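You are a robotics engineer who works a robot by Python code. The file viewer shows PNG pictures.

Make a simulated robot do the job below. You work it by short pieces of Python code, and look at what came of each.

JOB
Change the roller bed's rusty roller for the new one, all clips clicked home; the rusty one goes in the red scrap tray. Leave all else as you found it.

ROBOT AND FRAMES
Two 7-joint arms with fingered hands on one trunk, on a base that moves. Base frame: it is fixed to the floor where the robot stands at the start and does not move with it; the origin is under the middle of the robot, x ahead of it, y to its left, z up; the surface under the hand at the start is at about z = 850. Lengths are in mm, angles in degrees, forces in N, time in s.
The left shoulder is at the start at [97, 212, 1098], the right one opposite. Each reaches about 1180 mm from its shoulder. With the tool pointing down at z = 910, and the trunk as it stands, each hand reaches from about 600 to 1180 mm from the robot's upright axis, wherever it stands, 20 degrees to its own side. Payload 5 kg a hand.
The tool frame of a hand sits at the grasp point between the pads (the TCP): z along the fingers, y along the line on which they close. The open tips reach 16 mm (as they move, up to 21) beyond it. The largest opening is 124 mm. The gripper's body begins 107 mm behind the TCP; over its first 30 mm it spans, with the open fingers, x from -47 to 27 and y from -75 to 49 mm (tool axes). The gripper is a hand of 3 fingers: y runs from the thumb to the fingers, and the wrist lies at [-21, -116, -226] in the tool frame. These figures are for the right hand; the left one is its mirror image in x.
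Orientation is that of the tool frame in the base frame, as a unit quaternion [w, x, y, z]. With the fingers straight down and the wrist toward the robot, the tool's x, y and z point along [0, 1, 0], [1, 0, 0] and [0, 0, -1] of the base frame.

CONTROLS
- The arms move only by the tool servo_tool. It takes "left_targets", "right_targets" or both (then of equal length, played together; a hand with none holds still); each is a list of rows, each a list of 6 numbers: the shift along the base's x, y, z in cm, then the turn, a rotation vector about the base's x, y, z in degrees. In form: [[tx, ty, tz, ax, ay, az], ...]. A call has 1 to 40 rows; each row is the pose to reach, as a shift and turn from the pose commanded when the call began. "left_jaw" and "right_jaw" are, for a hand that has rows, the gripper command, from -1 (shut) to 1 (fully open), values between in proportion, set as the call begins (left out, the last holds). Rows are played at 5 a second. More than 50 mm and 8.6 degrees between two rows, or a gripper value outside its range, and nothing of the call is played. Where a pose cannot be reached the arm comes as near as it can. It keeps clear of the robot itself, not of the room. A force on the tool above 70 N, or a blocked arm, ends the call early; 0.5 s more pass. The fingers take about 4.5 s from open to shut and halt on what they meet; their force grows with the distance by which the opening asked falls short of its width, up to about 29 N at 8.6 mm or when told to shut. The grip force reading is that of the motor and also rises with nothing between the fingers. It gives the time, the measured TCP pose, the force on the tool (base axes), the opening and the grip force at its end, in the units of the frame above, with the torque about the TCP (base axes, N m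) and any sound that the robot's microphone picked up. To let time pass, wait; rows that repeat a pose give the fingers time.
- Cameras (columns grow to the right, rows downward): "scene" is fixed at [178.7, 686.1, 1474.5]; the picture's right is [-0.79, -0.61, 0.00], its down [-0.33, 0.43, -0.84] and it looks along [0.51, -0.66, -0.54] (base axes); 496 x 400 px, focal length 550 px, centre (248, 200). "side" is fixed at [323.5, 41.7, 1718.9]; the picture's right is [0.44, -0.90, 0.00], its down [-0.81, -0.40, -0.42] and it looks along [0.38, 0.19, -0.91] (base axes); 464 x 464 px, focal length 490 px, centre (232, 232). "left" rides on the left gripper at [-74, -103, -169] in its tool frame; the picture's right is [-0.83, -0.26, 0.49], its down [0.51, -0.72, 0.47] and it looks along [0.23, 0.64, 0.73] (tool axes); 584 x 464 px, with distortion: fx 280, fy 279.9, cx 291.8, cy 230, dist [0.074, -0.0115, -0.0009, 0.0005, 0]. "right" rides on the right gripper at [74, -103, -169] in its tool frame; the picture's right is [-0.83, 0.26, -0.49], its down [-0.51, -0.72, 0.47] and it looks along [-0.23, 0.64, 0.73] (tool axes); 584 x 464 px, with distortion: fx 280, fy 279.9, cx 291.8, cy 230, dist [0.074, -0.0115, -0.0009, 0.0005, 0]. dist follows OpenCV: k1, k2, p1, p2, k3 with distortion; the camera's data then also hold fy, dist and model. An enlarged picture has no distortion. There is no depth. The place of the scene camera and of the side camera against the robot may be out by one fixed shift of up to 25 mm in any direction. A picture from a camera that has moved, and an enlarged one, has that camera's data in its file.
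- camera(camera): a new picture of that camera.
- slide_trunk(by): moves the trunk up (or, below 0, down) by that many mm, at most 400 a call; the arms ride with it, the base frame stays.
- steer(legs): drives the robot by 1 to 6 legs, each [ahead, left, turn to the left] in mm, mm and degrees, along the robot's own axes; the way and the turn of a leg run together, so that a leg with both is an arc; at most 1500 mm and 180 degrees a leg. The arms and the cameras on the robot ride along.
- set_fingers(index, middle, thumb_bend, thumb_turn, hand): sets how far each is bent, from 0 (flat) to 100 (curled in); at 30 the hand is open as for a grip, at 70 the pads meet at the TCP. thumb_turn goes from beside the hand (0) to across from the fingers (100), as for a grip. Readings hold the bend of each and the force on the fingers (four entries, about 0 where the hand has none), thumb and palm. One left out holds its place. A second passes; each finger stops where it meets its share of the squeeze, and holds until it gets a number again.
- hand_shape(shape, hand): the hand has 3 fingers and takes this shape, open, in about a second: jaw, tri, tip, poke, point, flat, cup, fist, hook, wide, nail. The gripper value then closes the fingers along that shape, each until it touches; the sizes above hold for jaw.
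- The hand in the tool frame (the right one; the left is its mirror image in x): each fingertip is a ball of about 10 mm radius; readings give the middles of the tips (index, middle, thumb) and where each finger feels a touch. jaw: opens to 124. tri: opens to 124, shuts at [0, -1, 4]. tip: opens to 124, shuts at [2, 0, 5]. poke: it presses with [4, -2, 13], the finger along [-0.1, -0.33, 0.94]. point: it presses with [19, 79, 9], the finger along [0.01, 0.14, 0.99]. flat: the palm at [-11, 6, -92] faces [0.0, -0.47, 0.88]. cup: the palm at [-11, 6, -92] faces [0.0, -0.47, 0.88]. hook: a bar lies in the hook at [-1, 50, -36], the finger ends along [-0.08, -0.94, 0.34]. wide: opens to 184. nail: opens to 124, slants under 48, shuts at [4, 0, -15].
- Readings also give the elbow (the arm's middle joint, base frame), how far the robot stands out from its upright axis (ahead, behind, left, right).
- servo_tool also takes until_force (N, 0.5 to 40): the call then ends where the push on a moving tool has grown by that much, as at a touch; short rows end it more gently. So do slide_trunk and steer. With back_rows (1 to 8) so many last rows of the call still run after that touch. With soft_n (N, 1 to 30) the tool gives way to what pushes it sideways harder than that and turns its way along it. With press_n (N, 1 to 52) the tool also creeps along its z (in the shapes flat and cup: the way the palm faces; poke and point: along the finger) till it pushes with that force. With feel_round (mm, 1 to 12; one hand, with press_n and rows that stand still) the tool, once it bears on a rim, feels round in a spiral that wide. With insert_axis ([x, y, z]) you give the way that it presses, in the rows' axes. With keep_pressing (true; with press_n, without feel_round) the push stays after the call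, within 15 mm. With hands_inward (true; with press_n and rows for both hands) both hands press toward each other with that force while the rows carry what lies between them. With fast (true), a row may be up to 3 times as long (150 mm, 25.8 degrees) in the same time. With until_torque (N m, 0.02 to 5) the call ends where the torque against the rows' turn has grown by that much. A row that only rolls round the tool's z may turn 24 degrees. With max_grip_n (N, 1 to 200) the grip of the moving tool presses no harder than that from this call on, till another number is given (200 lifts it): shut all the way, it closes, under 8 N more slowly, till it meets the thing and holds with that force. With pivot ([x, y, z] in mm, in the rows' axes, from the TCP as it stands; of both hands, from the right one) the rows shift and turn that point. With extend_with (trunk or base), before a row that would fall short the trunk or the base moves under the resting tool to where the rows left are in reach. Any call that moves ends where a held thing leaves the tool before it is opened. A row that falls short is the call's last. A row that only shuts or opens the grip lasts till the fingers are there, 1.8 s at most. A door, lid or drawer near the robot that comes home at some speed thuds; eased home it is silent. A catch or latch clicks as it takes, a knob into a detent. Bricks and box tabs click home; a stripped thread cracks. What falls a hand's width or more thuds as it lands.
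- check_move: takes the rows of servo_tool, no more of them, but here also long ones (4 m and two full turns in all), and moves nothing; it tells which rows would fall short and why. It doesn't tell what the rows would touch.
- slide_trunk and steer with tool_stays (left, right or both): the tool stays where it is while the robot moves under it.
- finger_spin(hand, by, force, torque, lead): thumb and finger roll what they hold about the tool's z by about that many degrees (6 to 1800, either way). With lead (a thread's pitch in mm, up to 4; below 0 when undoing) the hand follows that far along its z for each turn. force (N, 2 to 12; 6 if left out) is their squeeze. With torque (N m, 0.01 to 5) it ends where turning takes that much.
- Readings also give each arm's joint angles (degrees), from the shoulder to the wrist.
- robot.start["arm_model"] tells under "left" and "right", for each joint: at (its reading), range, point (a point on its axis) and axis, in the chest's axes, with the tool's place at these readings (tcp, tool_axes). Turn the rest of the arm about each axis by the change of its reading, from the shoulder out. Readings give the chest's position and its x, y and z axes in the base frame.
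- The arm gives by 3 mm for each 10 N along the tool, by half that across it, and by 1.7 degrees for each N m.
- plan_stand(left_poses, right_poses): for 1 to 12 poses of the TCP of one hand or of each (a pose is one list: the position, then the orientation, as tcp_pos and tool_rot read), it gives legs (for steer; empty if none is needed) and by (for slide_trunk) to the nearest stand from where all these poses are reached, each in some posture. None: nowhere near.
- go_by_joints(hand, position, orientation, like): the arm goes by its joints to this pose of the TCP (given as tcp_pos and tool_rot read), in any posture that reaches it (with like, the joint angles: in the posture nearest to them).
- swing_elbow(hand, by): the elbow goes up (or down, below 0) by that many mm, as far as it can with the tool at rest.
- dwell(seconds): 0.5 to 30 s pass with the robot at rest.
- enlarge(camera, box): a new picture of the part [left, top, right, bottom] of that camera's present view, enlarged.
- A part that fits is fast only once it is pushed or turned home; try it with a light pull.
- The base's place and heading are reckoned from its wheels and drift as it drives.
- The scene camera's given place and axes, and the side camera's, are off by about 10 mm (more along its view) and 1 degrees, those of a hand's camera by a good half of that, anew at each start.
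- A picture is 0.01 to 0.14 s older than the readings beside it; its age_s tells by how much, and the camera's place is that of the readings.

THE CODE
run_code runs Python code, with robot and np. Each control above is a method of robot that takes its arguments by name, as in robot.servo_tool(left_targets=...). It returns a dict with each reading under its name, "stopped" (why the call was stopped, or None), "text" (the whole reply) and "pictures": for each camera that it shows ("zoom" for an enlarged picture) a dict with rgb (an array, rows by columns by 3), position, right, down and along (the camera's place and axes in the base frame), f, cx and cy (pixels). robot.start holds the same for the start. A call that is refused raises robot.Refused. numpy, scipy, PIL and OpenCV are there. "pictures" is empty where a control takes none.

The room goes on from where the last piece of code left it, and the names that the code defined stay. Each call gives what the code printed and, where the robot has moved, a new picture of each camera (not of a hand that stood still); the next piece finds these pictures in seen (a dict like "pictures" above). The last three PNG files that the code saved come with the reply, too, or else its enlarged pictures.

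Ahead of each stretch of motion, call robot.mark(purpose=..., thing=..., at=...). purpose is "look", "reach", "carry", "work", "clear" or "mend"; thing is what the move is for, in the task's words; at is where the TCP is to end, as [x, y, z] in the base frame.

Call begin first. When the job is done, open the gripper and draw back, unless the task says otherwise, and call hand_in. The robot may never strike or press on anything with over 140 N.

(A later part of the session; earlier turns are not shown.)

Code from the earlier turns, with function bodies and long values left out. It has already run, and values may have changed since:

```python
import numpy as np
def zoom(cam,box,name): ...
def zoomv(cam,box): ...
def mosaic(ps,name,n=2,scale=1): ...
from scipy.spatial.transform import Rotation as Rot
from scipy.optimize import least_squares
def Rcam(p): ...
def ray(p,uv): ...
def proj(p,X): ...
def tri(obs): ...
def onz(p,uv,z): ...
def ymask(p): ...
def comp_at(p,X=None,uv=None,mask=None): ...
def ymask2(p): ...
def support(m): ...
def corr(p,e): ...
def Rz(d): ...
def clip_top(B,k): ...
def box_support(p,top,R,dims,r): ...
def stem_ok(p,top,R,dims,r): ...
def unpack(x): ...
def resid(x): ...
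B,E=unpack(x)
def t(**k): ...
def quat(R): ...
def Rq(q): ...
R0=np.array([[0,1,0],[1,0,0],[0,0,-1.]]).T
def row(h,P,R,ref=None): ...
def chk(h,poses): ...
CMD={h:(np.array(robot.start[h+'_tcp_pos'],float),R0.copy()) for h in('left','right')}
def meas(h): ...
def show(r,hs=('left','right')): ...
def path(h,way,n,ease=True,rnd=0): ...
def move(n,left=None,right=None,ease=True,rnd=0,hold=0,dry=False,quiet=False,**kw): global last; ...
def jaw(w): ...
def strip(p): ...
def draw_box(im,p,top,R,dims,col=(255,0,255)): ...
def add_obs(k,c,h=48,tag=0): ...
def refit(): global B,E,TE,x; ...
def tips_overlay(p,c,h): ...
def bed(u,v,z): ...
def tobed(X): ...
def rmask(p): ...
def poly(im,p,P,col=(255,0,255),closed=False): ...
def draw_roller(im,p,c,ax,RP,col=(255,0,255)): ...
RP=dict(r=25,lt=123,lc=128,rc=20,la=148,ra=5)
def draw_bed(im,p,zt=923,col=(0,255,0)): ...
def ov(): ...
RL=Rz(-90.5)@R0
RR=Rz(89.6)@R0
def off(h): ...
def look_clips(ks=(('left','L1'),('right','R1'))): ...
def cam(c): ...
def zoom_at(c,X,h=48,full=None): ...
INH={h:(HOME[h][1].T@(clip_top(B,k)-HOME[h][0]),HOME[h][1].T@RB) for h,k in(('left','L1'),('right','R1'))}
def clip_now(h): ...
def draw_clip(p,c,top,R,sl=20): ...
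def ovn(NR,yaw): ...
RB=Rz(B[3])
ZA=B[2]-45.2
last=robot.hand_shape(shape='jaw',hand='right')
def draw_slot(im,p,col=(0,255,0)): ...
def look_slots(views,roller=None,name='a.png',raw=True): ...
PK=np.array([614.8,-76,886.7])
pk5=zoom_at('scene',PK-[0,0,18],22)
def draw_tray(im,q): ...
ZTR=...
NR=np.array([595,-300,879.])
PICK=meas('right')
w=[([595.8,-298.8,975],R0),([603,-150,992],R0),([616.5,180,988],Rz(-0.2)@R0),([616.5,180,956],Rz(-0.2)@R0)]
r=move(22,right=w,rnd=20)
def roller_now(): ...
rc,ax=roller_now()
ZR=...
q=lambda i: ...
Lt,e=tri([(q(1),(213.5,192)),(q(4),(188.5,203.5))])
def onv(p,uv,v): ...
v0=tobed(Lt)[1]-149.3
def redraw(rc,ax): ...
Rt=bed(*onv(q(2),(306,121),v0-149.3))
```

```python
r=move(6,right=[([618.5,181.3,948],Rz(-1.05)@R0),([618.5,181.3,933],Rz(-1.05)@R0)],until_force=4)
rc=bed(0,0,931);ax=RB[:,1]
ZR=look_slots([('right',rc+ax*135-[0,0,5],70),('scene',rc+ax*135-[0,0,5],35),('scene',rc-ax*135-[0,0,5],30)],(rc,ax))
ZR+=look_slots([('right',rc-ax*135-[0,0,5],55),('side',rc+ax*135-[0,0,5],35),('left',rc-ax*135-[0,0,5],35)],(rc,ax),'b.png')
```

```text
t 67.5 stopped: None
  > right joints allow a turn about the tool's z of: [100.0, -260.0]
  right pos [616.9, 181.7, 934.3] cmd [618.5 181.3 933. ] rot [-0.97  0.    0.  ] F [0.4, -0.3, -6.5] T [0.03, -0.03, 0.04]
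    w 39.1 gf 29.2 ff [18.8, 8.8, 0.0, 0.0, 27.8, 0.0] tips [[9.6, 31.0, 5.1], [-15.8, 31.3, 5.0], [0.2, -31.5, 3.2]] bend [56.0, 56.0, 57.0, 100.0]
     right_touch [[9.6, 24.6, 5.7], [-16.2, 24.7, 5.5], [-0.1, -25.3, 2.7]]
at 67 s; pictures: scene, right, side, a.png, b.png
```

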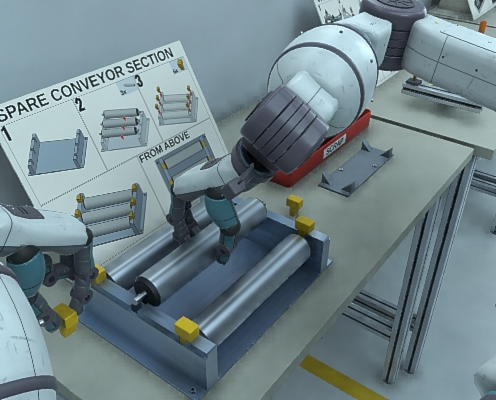

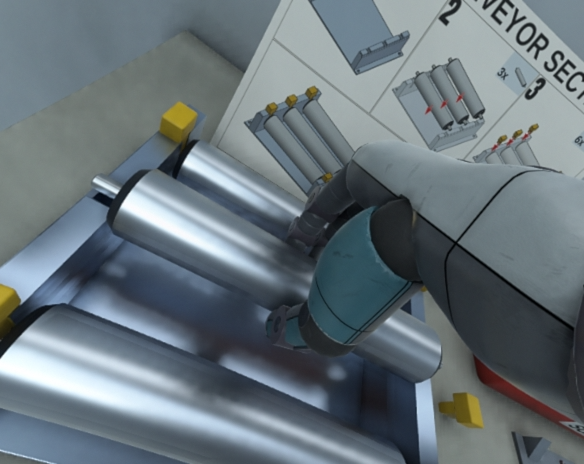

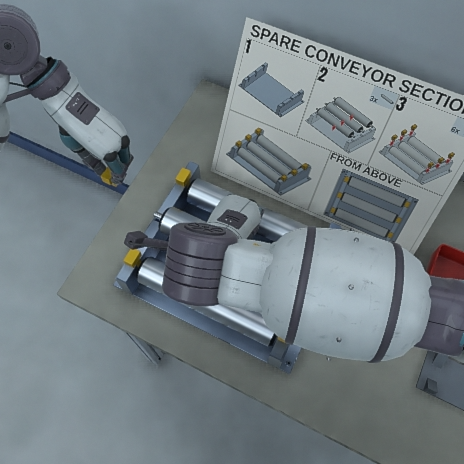

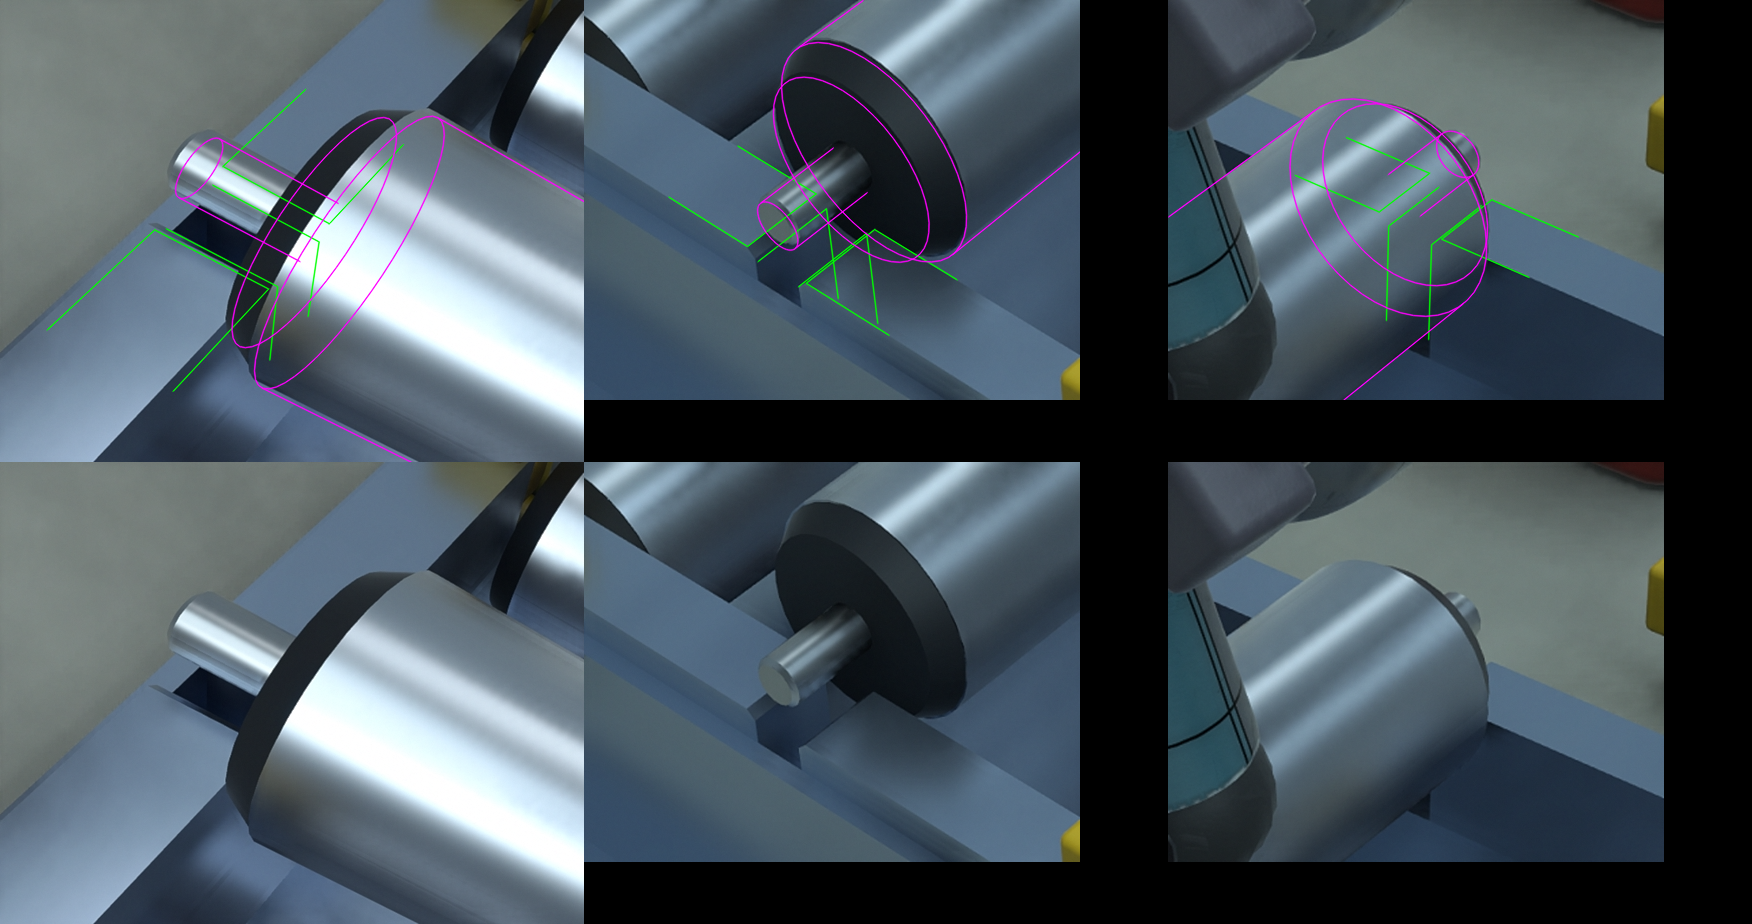

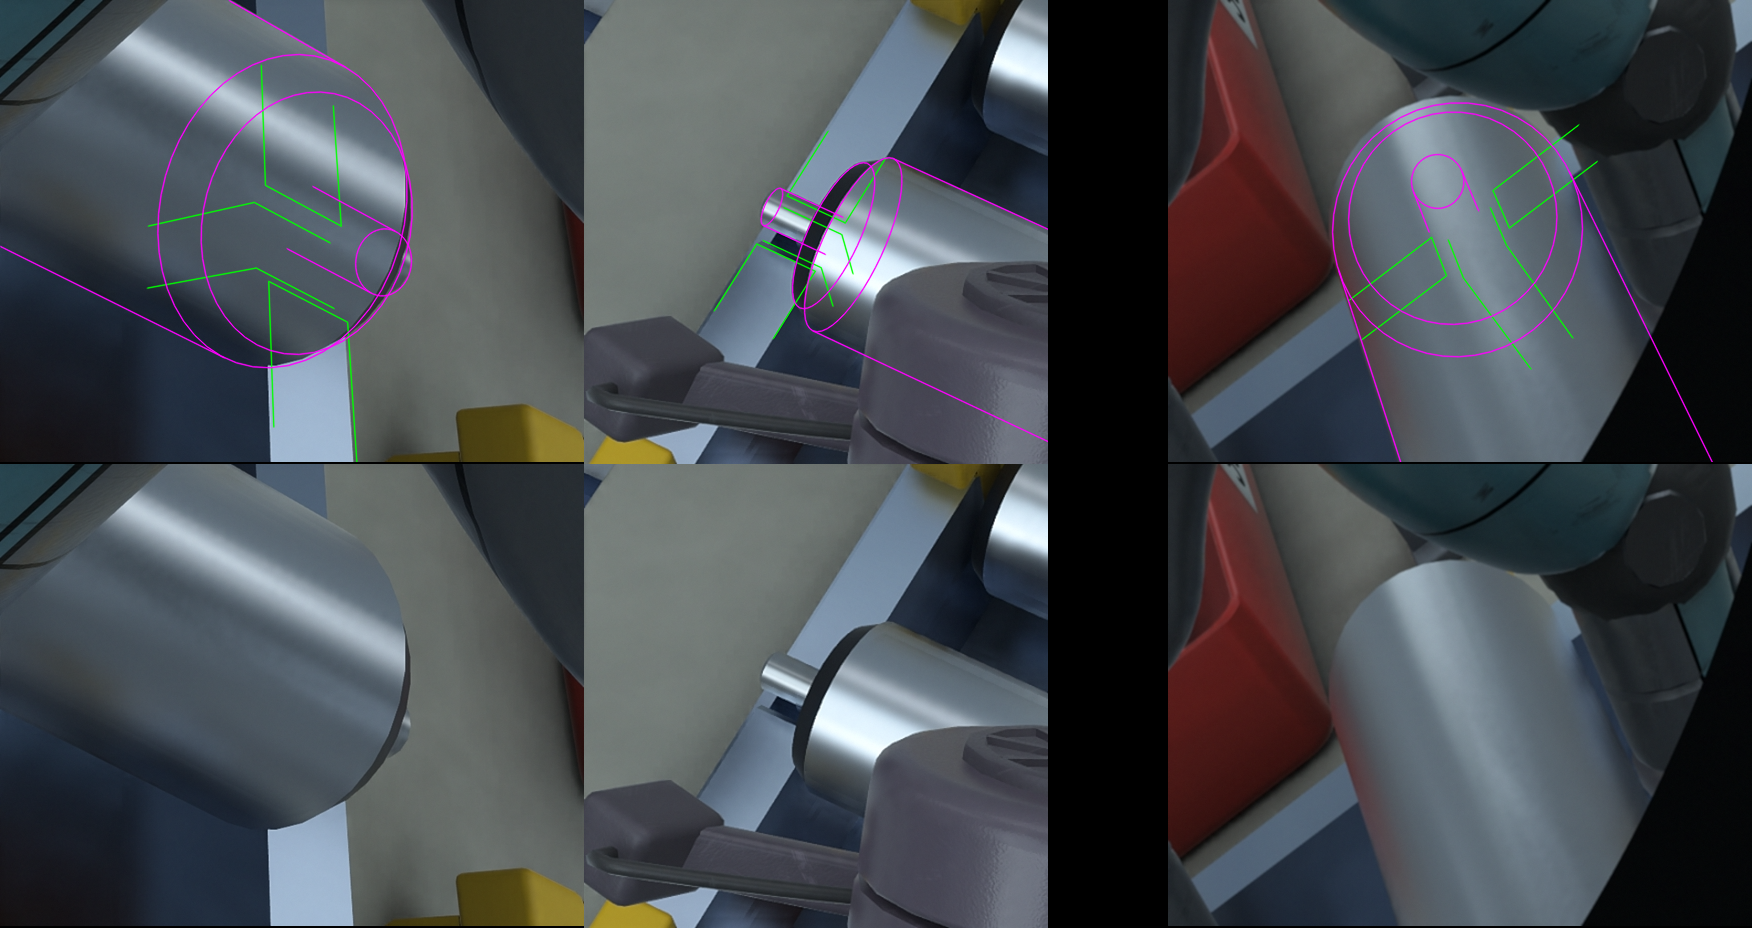

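```python
r=move(14,right=[([618.4,181.3,891],Rz(-1.05)@R0)],until_force=7)
rc=bed(0,0,ZA);ax=RB[:,1]
ZR=look_slots([('right',rc+ax*135+[0,0,15],70),('scene',rc+ax*135+[0,0,15],35),('scene',rc-ax*135+[0,0,15],30)],(rc,ax))
```

```text
t 70.8 stopped: stopped in row 14 (right hand): the force on the tool changed by as much as was asked; the commanded pose now lies on the row's line, as far along as the tool got
  > right joints allow a turn about the tool's z of: [80.0, -260.0]
  > stopped in row 14 (right hand): the force on the tool changed by as much as was asked; the commanded pose now lies on the row's line, as far along as the tool got
  right pos [617.3, 181.0, 897.5] cmd [617.3 181.  897.5] rot [-0.97  0.    0.16] F [1.0, -0.1, -4.7] T [-0.01, 0.0, 0.01]
    w 39.1 gf 29.2 ff [19.0, 9.1, 0.0, 0.0, 27.8, 0.0] tips [[9.6, 31.0, 5.1], [-15.8, 31.3, 5.0], [-1.4, -31.9, 2.9]] bend [56.0, 56.0, 57.0, 100.0]
     right_touch [[9.2, 24.0, 5.1], [-16.0, 23.6, 4.9], [0.4, -25.4, 2.6]]
at 71 s; pictures: scene, right, side, a.png
```

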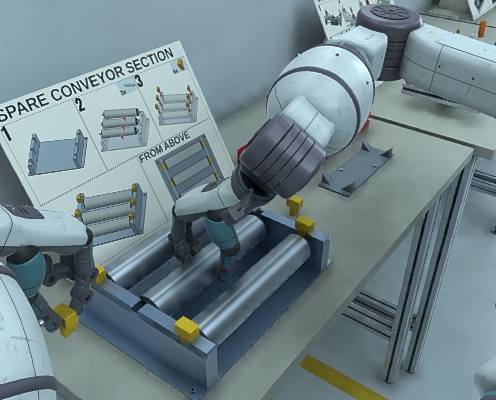

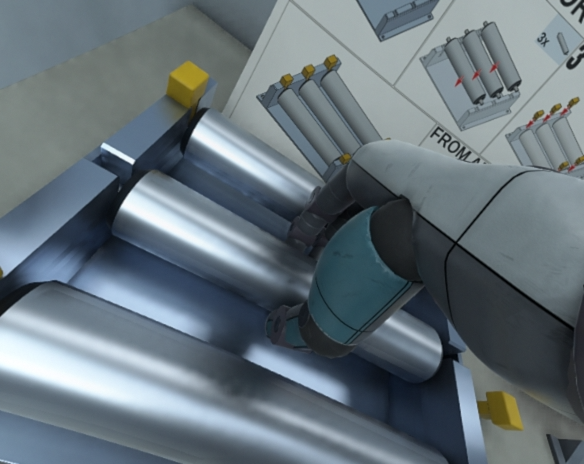

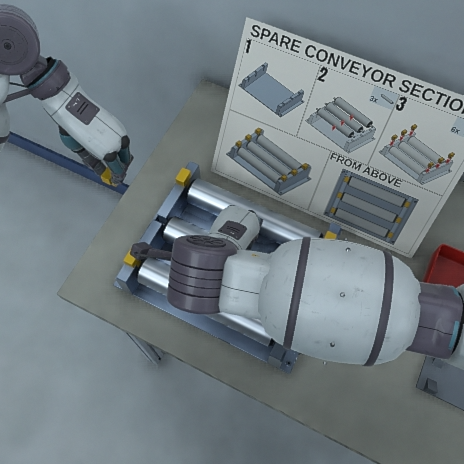

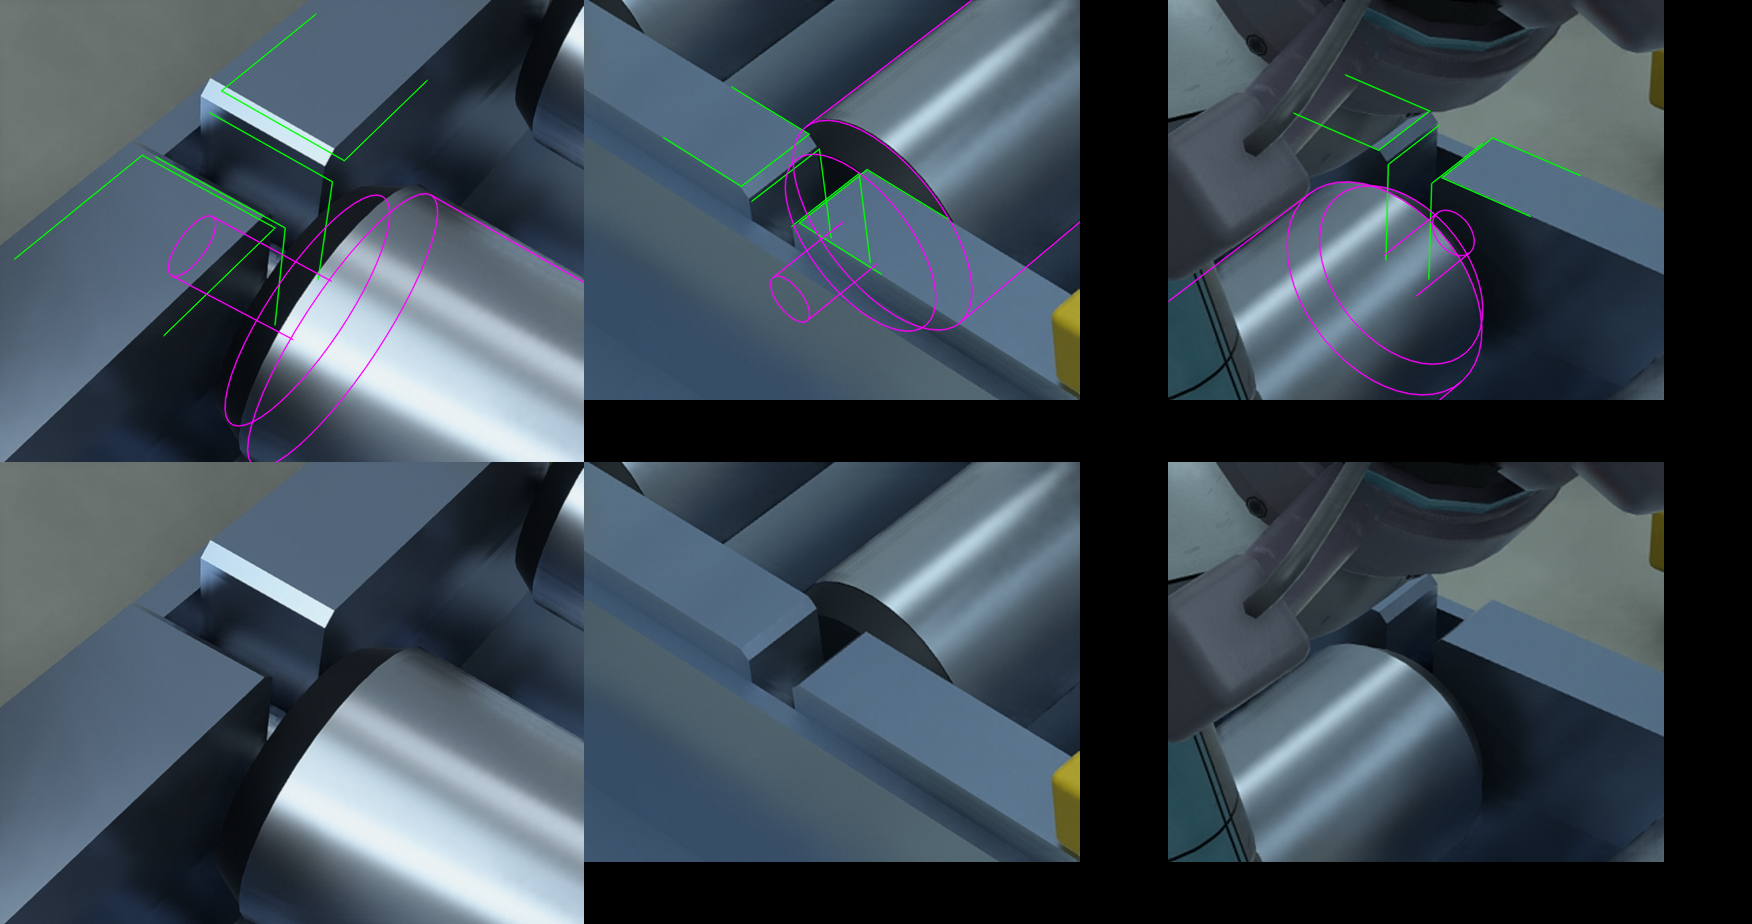

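```python
def fit_clip(views,X0,yaw0=0):
    ob=[]
    for c,p in views:
        qq=corr(p,E[c]);m=comp_at(qq,X0-[0,0,10],mask=ymask2(p));s,ok=support(m);ob.append((qq,s,ok&stem_ok(qq,X0,Rz(yaw0),B[6:9],B[9])))
    f=lambda y:np.concatenate([(box_support(qq,y[:3],Rz(y[3]),B[6:9],B[9])-s)[u] for qq,s,u in ob])
    sol=least_squares(f,np.r_[X0,yaw0],loss='soft_l1');return sol.x,sol.fun.std()
PKF=fit_clip([('scene',pk5),ZTR[1]],PK);print(PKF)
robot.mark(purpose='clear',thing='new roller',at=[617,181,980])
r=move(1,right=[(CMD['right'][0]-[0,0,0.5],None)],hold=3,right_jaw=jaw(57))
robot.mark(purpose='reach',thing='right clip on the bench',at=[616.5,-76,884])
w=[([617,181,985],Rz(-1.05)@R0),([616.5,30,1000],Rz(52)@R0),([616.5,-76,980],RR)]
r=move(20,right=w,rnd=22)
last=robot.hand_shape(shape='tip',hand='right');show(last,['right']);print(last['right_elbow'],last['right_joint angles'])
```

```text
(array([614.99, -75.31, 887.18,   0.15]), np.float64(0.22642864897012804))
t 72.5 stopped: None
  > right joints allow a turn about the tool's z of: [80.0, -260.0]
  right pos [615.6, 180.9, 896.3] cmd [617.3 181.  897. ] rot [-0.97 -0.16  0.16] F [0.0, 0.4, 0.4] T [0.01, 0.02, -0.02]
    w 57.8 gf 0.1 ff [0.0, 0.0, 0.0, 0.0, 0.0, 0.0] tips [[7.7, 37.3, 5.6], [-15.8, 38.0, 4.3], [0.6, -40.3, 4.0]] bend [52.0, 52.0, 51.0, 100.0]
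     right_mean force [-0.09, 0.02, 0.02]
t 76.8 stopped: None
  > right joints allow a turn about the tool's z of: [180.0, -160.0]
  right pos [616.5, -76.9, 977.4] cmd [616.5 -76.  980. ] rot [89.77 -0.12 -0.34] F [0.6, -0.6, 0.3] T [-0.01, 0.0, -0.02]
    w 57.8 gf 0.1 ff [0.0, 0.1, 0.1, 0.1, 0.0, 0.1] tips [[7.7, 37.3, 5.6], [-15.8, 38.0, 4.3], [0.6, -40.3, 4.0]] bend [52.0, 52.0, 51.0, 100.0]
t 77.7 stopped: None
  right pos [616.3, -76.6, 977.5] cmd [616.5 -76.  980. ] rot [89.66 -0.11 -0.11] F [-0.2, 0.7, -0.3] T [0.05, 0.01, -0.01]
    w 118.0 gf 0.0 ff [0.0, 0.0, 0.0, 0.1, 0.0, 0.1] tips [[-0.2, 71.0, 3.3], [-13.1, -4.2, -52.2], [0.1, -71.4, 1.3]] bend [30.0, 91.0, 34.0, 97.0]
[419.6, -561.8, 1095.7] [121.6, 51.2, -72.2, 115.9, 109.7, -70.5, -25.5]
at 78 s; pictures: scene, right, side
```

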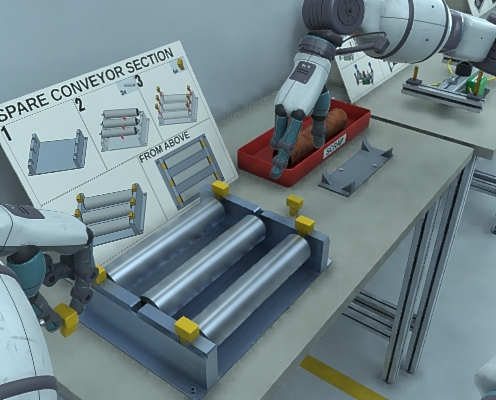

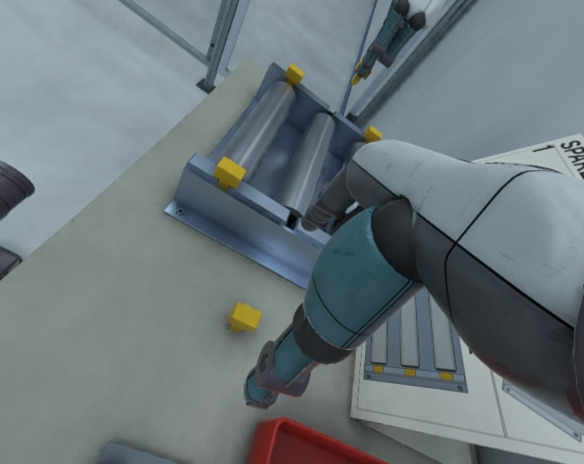

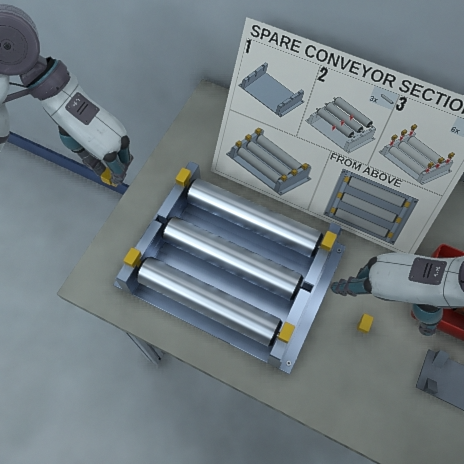

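```python
RR2=Rz(90)@R0
r=move(14,right=[([616.3,-75,884.5],RR2)],right_jaw=jaw(34),until_force=4);print(last['right_elbow'])
PK=PKF[0][:3]
a=[draw_clip(tips_overlay(zoom_at(c,PK-[0,0,12],h),c,'right'),c,PK,Rz(0.15)) for c,h in[('right',60),('scene',25),('side',30)]]
mosaic(a,'a.png',n=3)
```

```text
t 82.6 stopped: None
  > right joints allow a turn about the tool's z of: [170.0, -160.0]
  right pos [616.4, -75.2, 883.6] cmd [616.3 -75.  884.5] rot [90.11  0.11 -0.23] F [-0.5, 0.1, 0.5] T [-0.02, 0.0, -0.01]
    w 33.5 gf 0.1 ff [0.0, 0.1, 0.1, 0.1, 0.0, 0.1] tips [[0.7, 25.9, 5.0], [-13.4, -4.4, -57.2], [0.1, -27.8, 4.9]] bend [58.0, 93.0, 59.0, 100.0]
[411.5, -566.7, 1050.8]
at 83 s; pictures: scene, right, side, a.png
```

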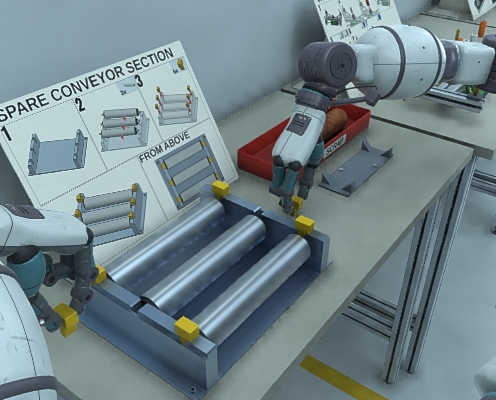

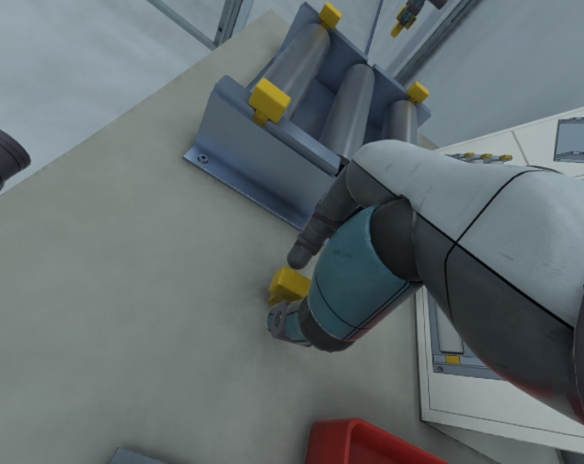

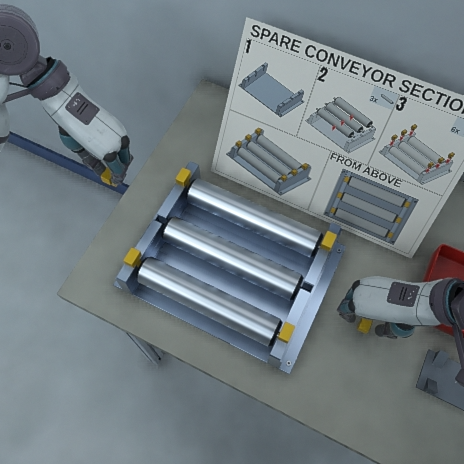

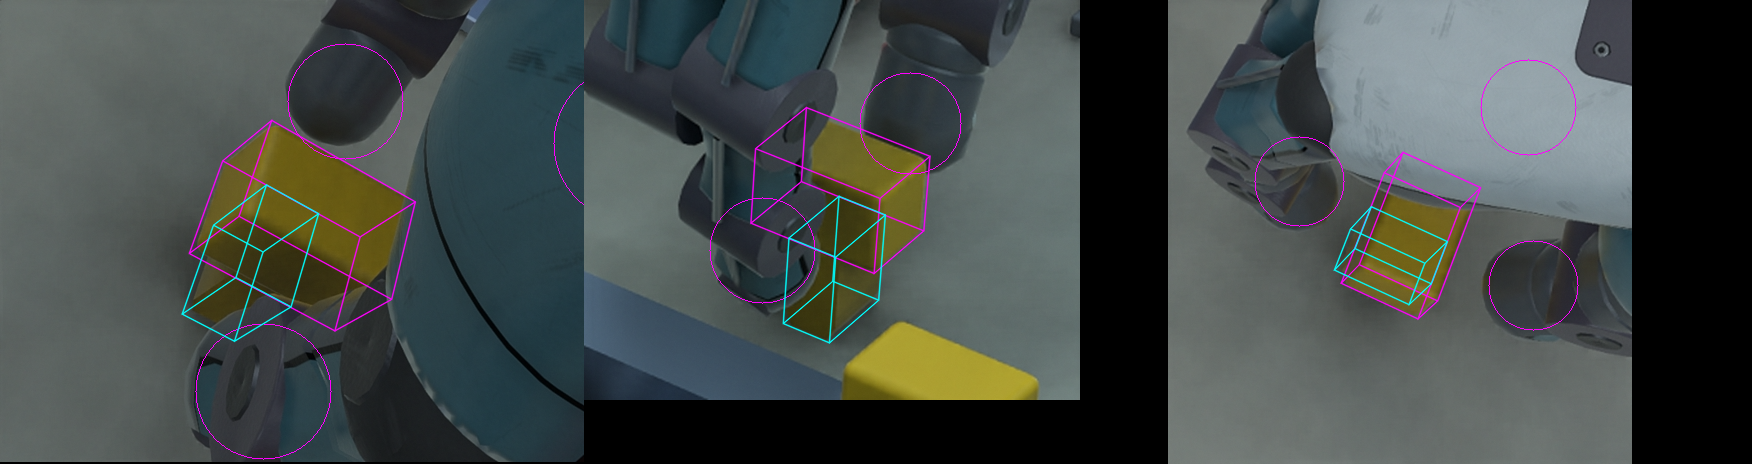

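```python
r=move(1,right=[([616.3,-75,886.5],RR2)],hold=5,right_jaw=-1,max_grip_n=20)
a=[draw_clip(tips_overlay(zoom_at(c,PK-[0,0,12],h),c,'right'),c,PK,Rz(0.15)) for c,h in[('right',60),('scene',25),('side',30)]]
mosaic(a,'a.png',n=3)
```

```text
t 84.3 stopped: None
  > right joints allow a turn about the tool's z of: [170.0, -160.0]
  right pos [615.2, -74.6, 885.0] cmd [616.3 -75.  886.5] rot [90.11  0.11 -0.23] F [0.2, -0.5, 0.3] T [0.01, 0.0, 0.02]
    w 14.5 gf 19.6 ff [17.5, 0.1, 0.0, 0.0, 17.5, 0.0] tips [[3.4, 15.2, 5.0], [-13.0, -4.0, -64.2], [-0.1, -16.9, 3.0]] bend [66.0, 97.0, 65.0, 100.0]
     right_mean force [-0.16, 0.0, 0.29]
     right_touch [[2.6, 8.5, 4.9], None, [0.6, -8.6, 2.7]]
at 84 s; pictures: scene, right, side, a.png
```

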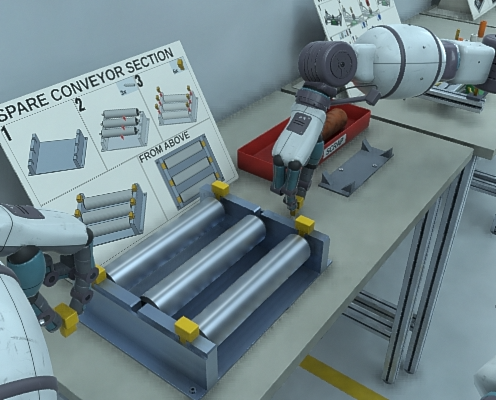

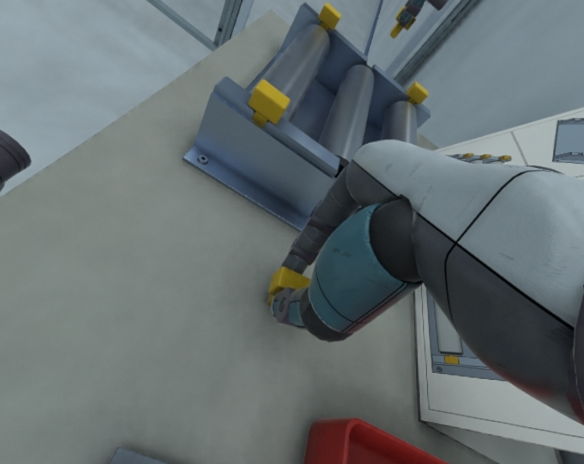

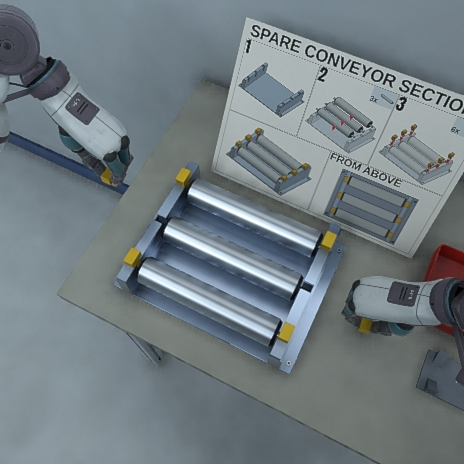

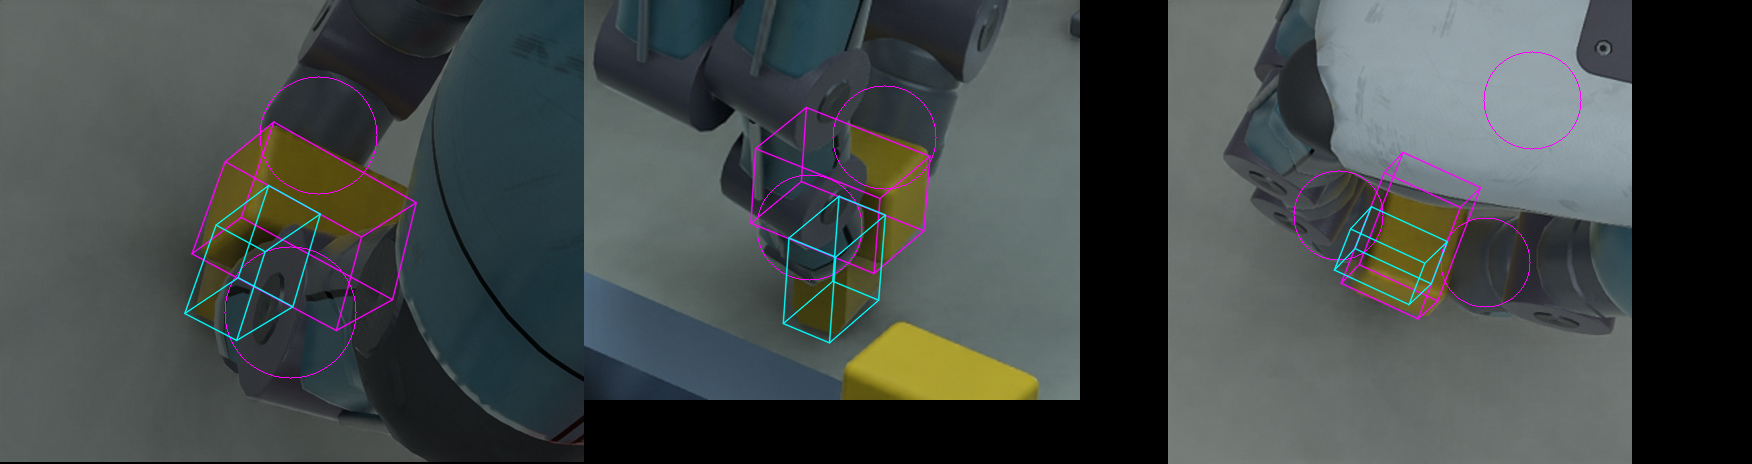

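```python
P,R=meas('right');INH['right']=(R.T@(PK+[-0.5,-0.8,0.3]-P),R.T@Rz(0.15))
robot.mark(purpose='carry',thing='clips (back to their slots)',at=[616.6,38.8,938])
RR3=Rz(89.6)@R0
wr=[([616.3,-75,985],RR2),([616.6,38.8,985],RR3),([616.6,38.8,963],RR3)]
wl=[([618.3,320.6,980],RL),([618.3,320.6,964],RL)]
r=move(16,left=wl,right=wr,rnd=12,hold=1)
def look_in(offs={'left':[0,0,0],'right':[0,0,0]},fresh=True,rots={}):
    global ZC
    if fresh:
        ZC={}
        for h in('left','right'):
            tp,Rc=clip_now(h);o='left' if h=='right' else 'right'
            ZC[h]=[(c,zoom_at(c,tp-[0,0,28],hh)) for c,hh in[(h,60),('scene',28 if h=='left' else 22),('side',25),(o,25)]]
    for h,name in(('left','a.png'),('right','b.png')):
        tp,Rc=clip_now(h);tp=tp+offs[h]
        if h in rots: Rc=Rot.from_rotvec(rots[h],degrees=True).as_matrix()@Rc
        print(h,'top',tobed(tp),'foot',tobed(tp-Rc[:,2]*37))
        a=[]
        for c,p in ZC[h]:
            d=draw_clip(dict(p),c,tp,Rc);draw_slot(d['rgb'],corr(p,E[c]));a.append(d)
        mosaic(a,name,n=2)
look_in()
```

```text
t 87.8 stopped: None
  > left joints allow a turn about the tool's z of: [130.0, -210.0]
  > right joints allow a turn about the tool's z of: [190.0, -160.0]
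  left pos [619.5, 320.7, 965.1] cmd [618.3 320.6 964. ] rot [-90.57  -0.    -0.23] F [-0.1, 0.2, -0.6] T [-0.03, 0.02, 0.01]
    w 13.6 gf 20.0 ff [18.8, 0.1, 0.0, 0.0, 18.7, 0.1] tips [[-4.4, 15.3, 5.5], [12.8, -1.8, -71.2], [-2.5, -17.2, 2.9]] bend [66.0, 100.0, 65.0, 100.0]
     left_touch [[-3.4, 8.2, 5.0], None, [-1.7, -10.1, 3.1]]
  right pos [616.9, 38.7, 960.9] cmd [616.6  38.8 963. ] rot [89.66 -0.12 -0.34] F [-0.2, 0.6, 0.1] T [0.03, 0.01, 0.01]
    w 12.4 gf 20.2 ff [18.2, 0.0, 0.1, 0.0, 18.2, 0.0] tips [[2.7, 15.1, 4.7], [-12.9, -2.7, -71.8], [-0.1, -16.9, 3.0]] bend [66.0, 100.0, 65.0, 100.0]
     right_touch [[2.8, 7.2, 4.5], None, [0.8, -8.3, 3.2]]
left top [  1.39 141.34 967.67] foot [  1.39 141.34 930.67]
right top [   0.47 -142.05  963.37] foot [   0.54 -141.9   926.37]
at 88 s; pictures: scene, right, left, side, a.png, b.png
```

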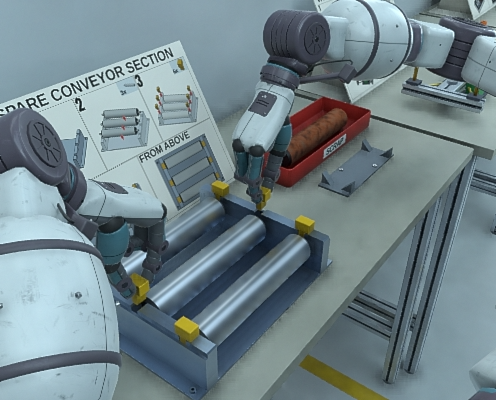

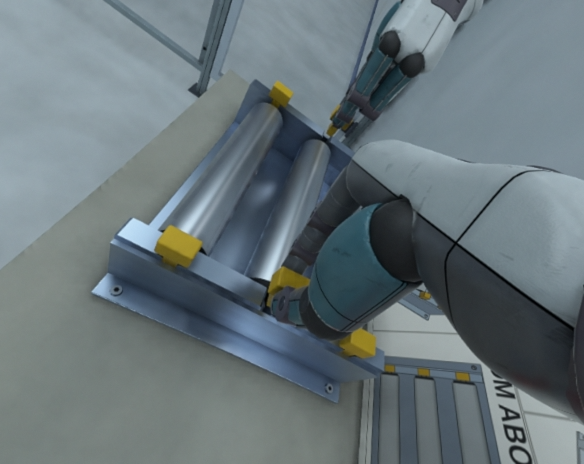

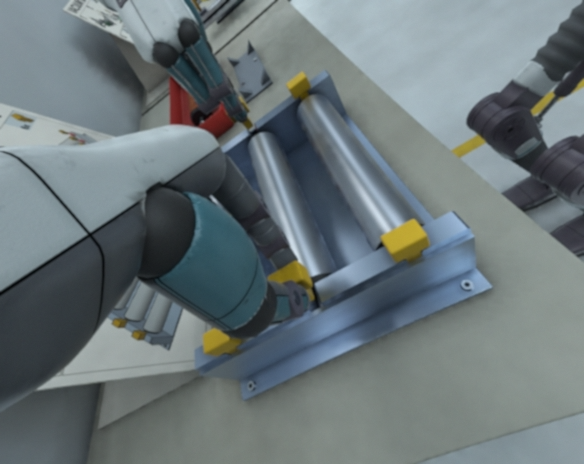

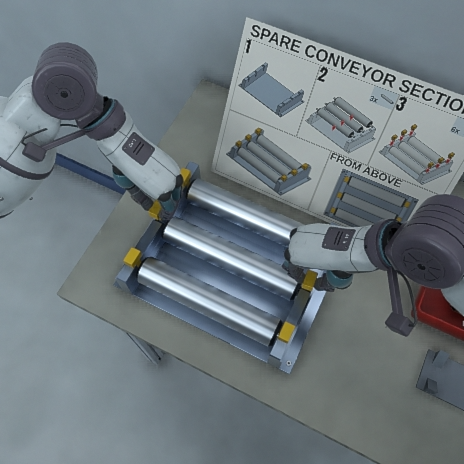

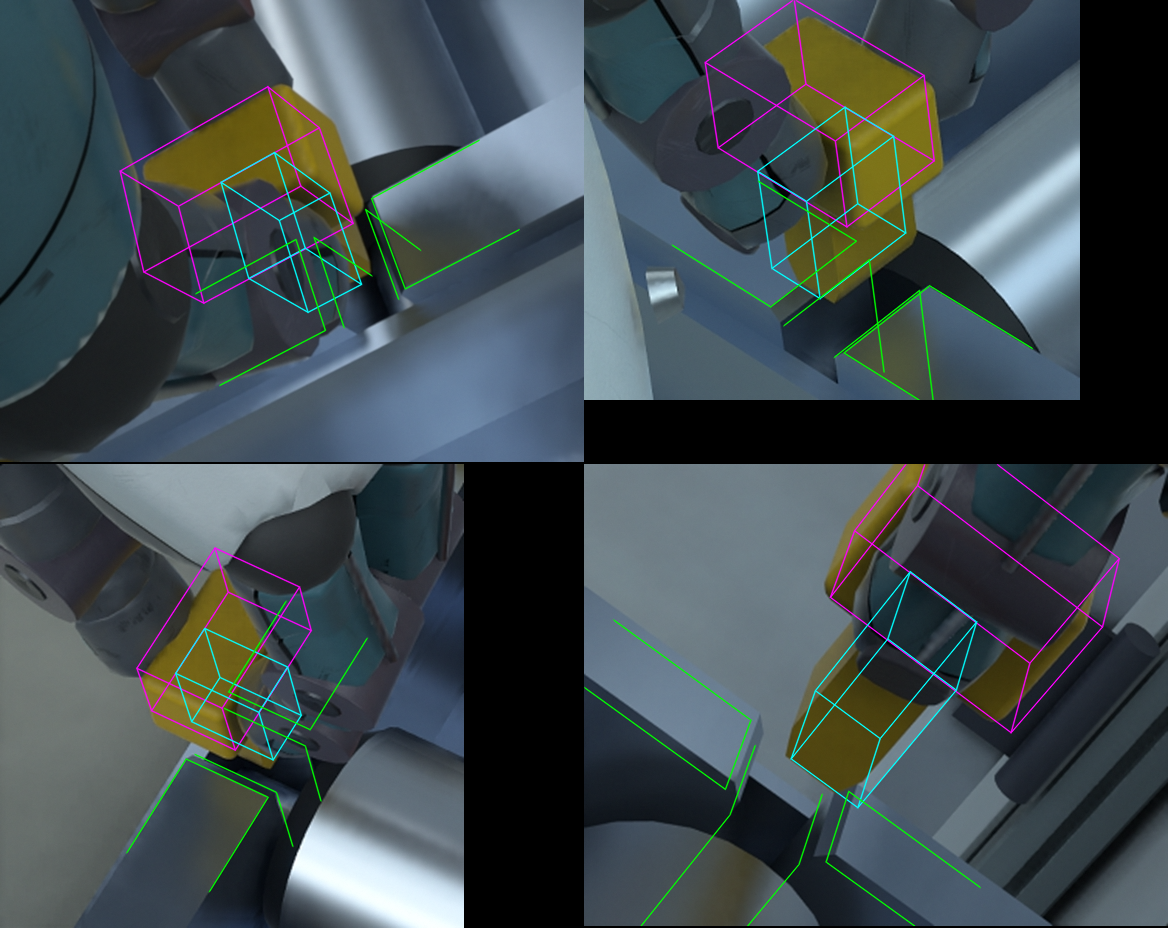

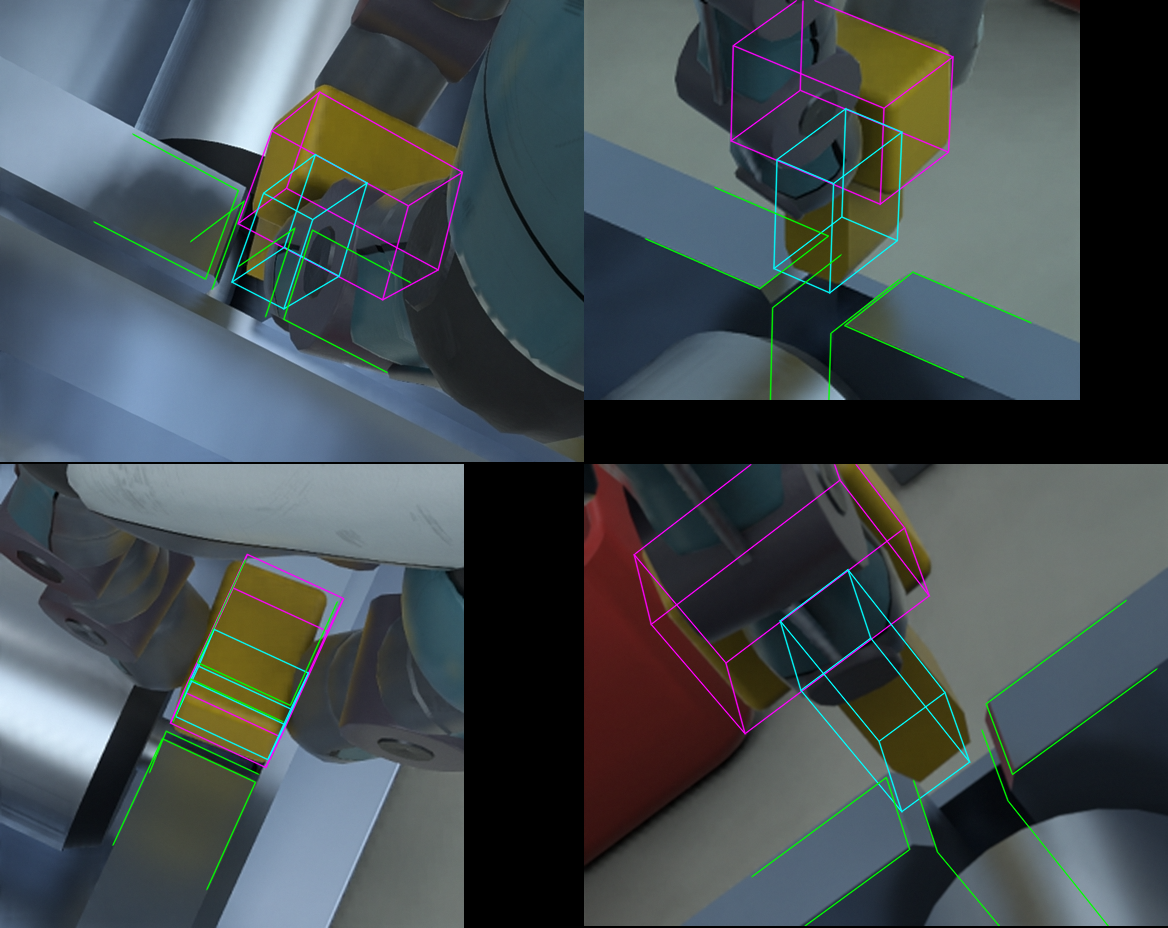

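```python
look_in({'left':[-2.5,-0.4,-0.2],'right':[-1.5,0.3,1.8]},fresh=False)
```

```text
left top [ -1.11 140.93 967.47] foot [ -1.11 140.93 930.47]
right top [  -1.03 -141.76  965.17] foot [  -0.96 -141.61  928.17]
at 88 s; pictures: a.png, b.png
```

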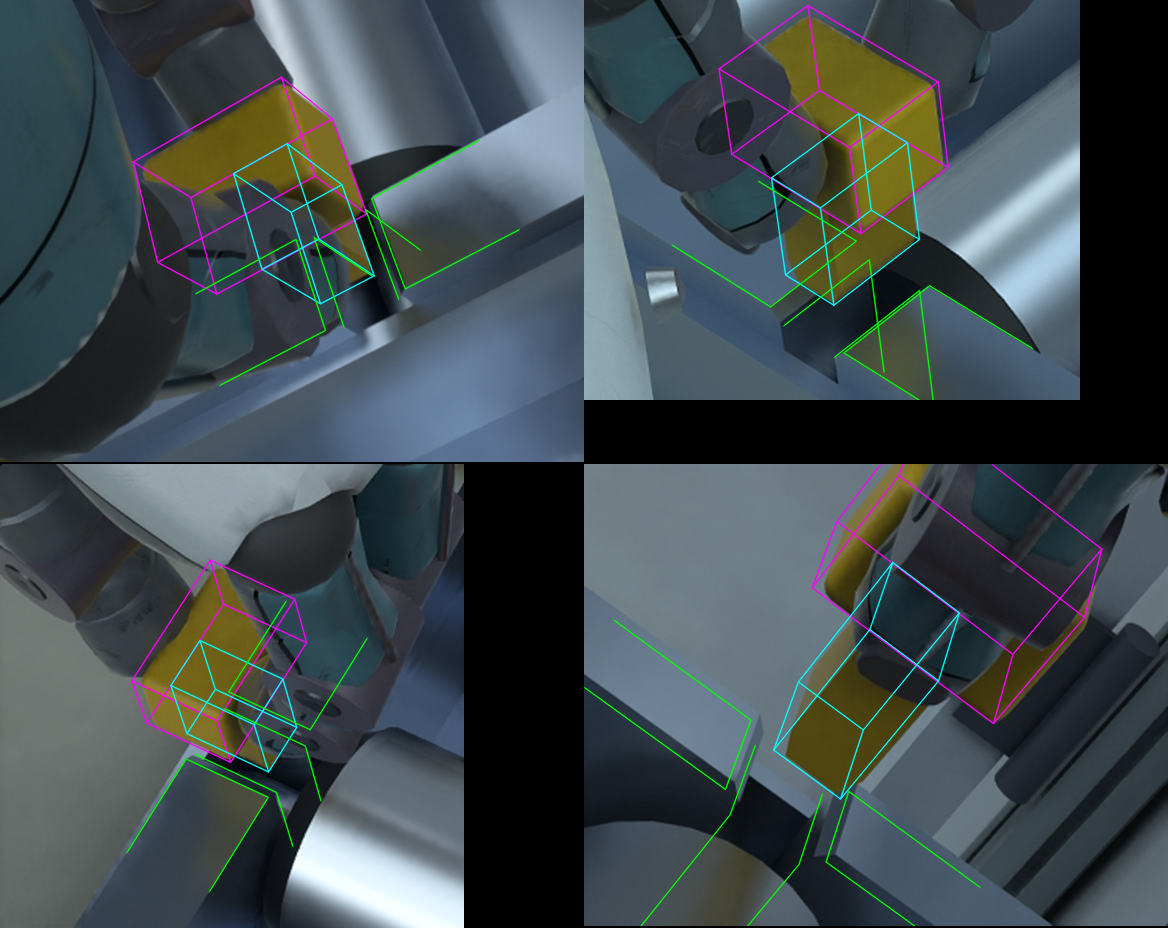

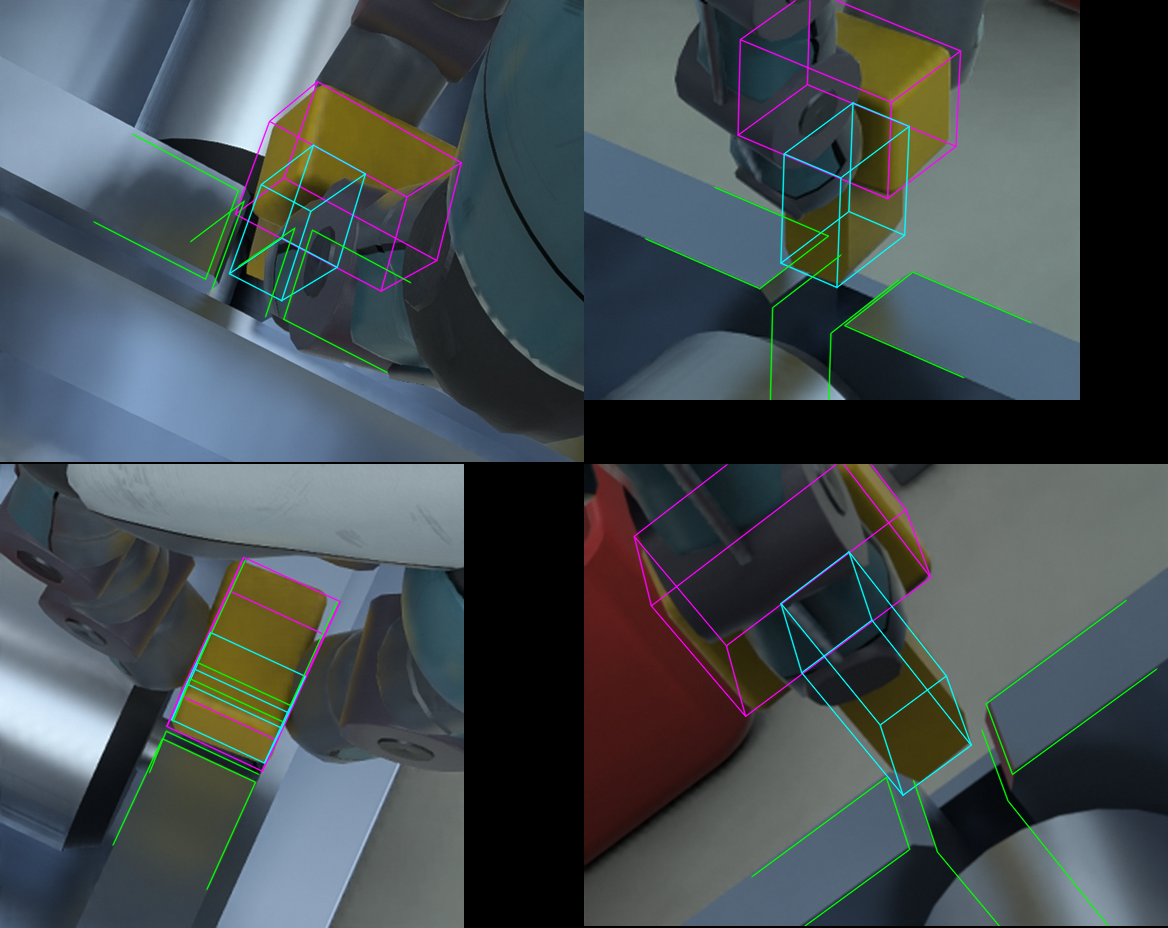

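```python
for h,o in(('left',[-2.0,-0.3,-0.2]),('right',[-1.2,0.4,0.8])):
    P,R=meas(h);INH[h]=(INH[h][0]+R.T@np.array(o),INH[h][1])
r=move(8,left=[([619.1,320.6,959],RL),([619.1,320.6,943],RL)],right=[([617.3,39.4,958],RR3),([617.3,39.4,944],RR3)],until_force=6)
look_in()
```

```text
t 89.8 stopped: None
  > left joints allow a turn about the tool's z of: [130.0, -210.0]
  > right joints allow a turn about the tool's z of: [190.0, -160.0]
  left pos [617.3, 319.8, 944.0] cmd [619.1 320.6 943. ] rot [-90.57  -0.    -0.23] F [0.3, -0.4, 0.5] T [0.01, -0.02, 0.0]
    w 13.6 gf 20.1 ff [18.7, 0.1, 0.0, 0.0, 18.9, 0.0] tips [[-4.4, 15.3, 5.5], [12.8, -1.8, -71.2], [-2.5, -17.2, 2.9]] bend [66.0, 100.0, 65.0, 100.0]
     left_touch [[-3.7, 7.8, 4.9], None, [-1.1, -9.9, 2.8]]
  right pos [616.9, 39.5, 941.9] cmd [617.3  39.4 944. ] rot [89.66 -0.12 -0.34] F [1.0, -0.2, 0.3] T [0.0, -0.03, -0.01]
    w 12.7 gf 20.1 ff [19.1, 0.1, 0.1, 0.1, 18.9, 0.1] tips [[2.7, 15.1, 4.7], [-12.9, -2.7, -71.8], [1.5, -17.1, 3.5]] bend [65.0, 100.0, 65.0, 100.0]
     right_touch [[2.6, 9.1, 4.9], None, [0.7, -9.3, 2.8]]
left top [ -2.8  140.12 946.37] foot [ -2.8  140.12 909.37]
right top [  -0.74 -140.86  945.17] foot [  -0.66 -140.71  908.17]
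at 90 s; pictures: scene, right, left, side, a.png, b.png
```

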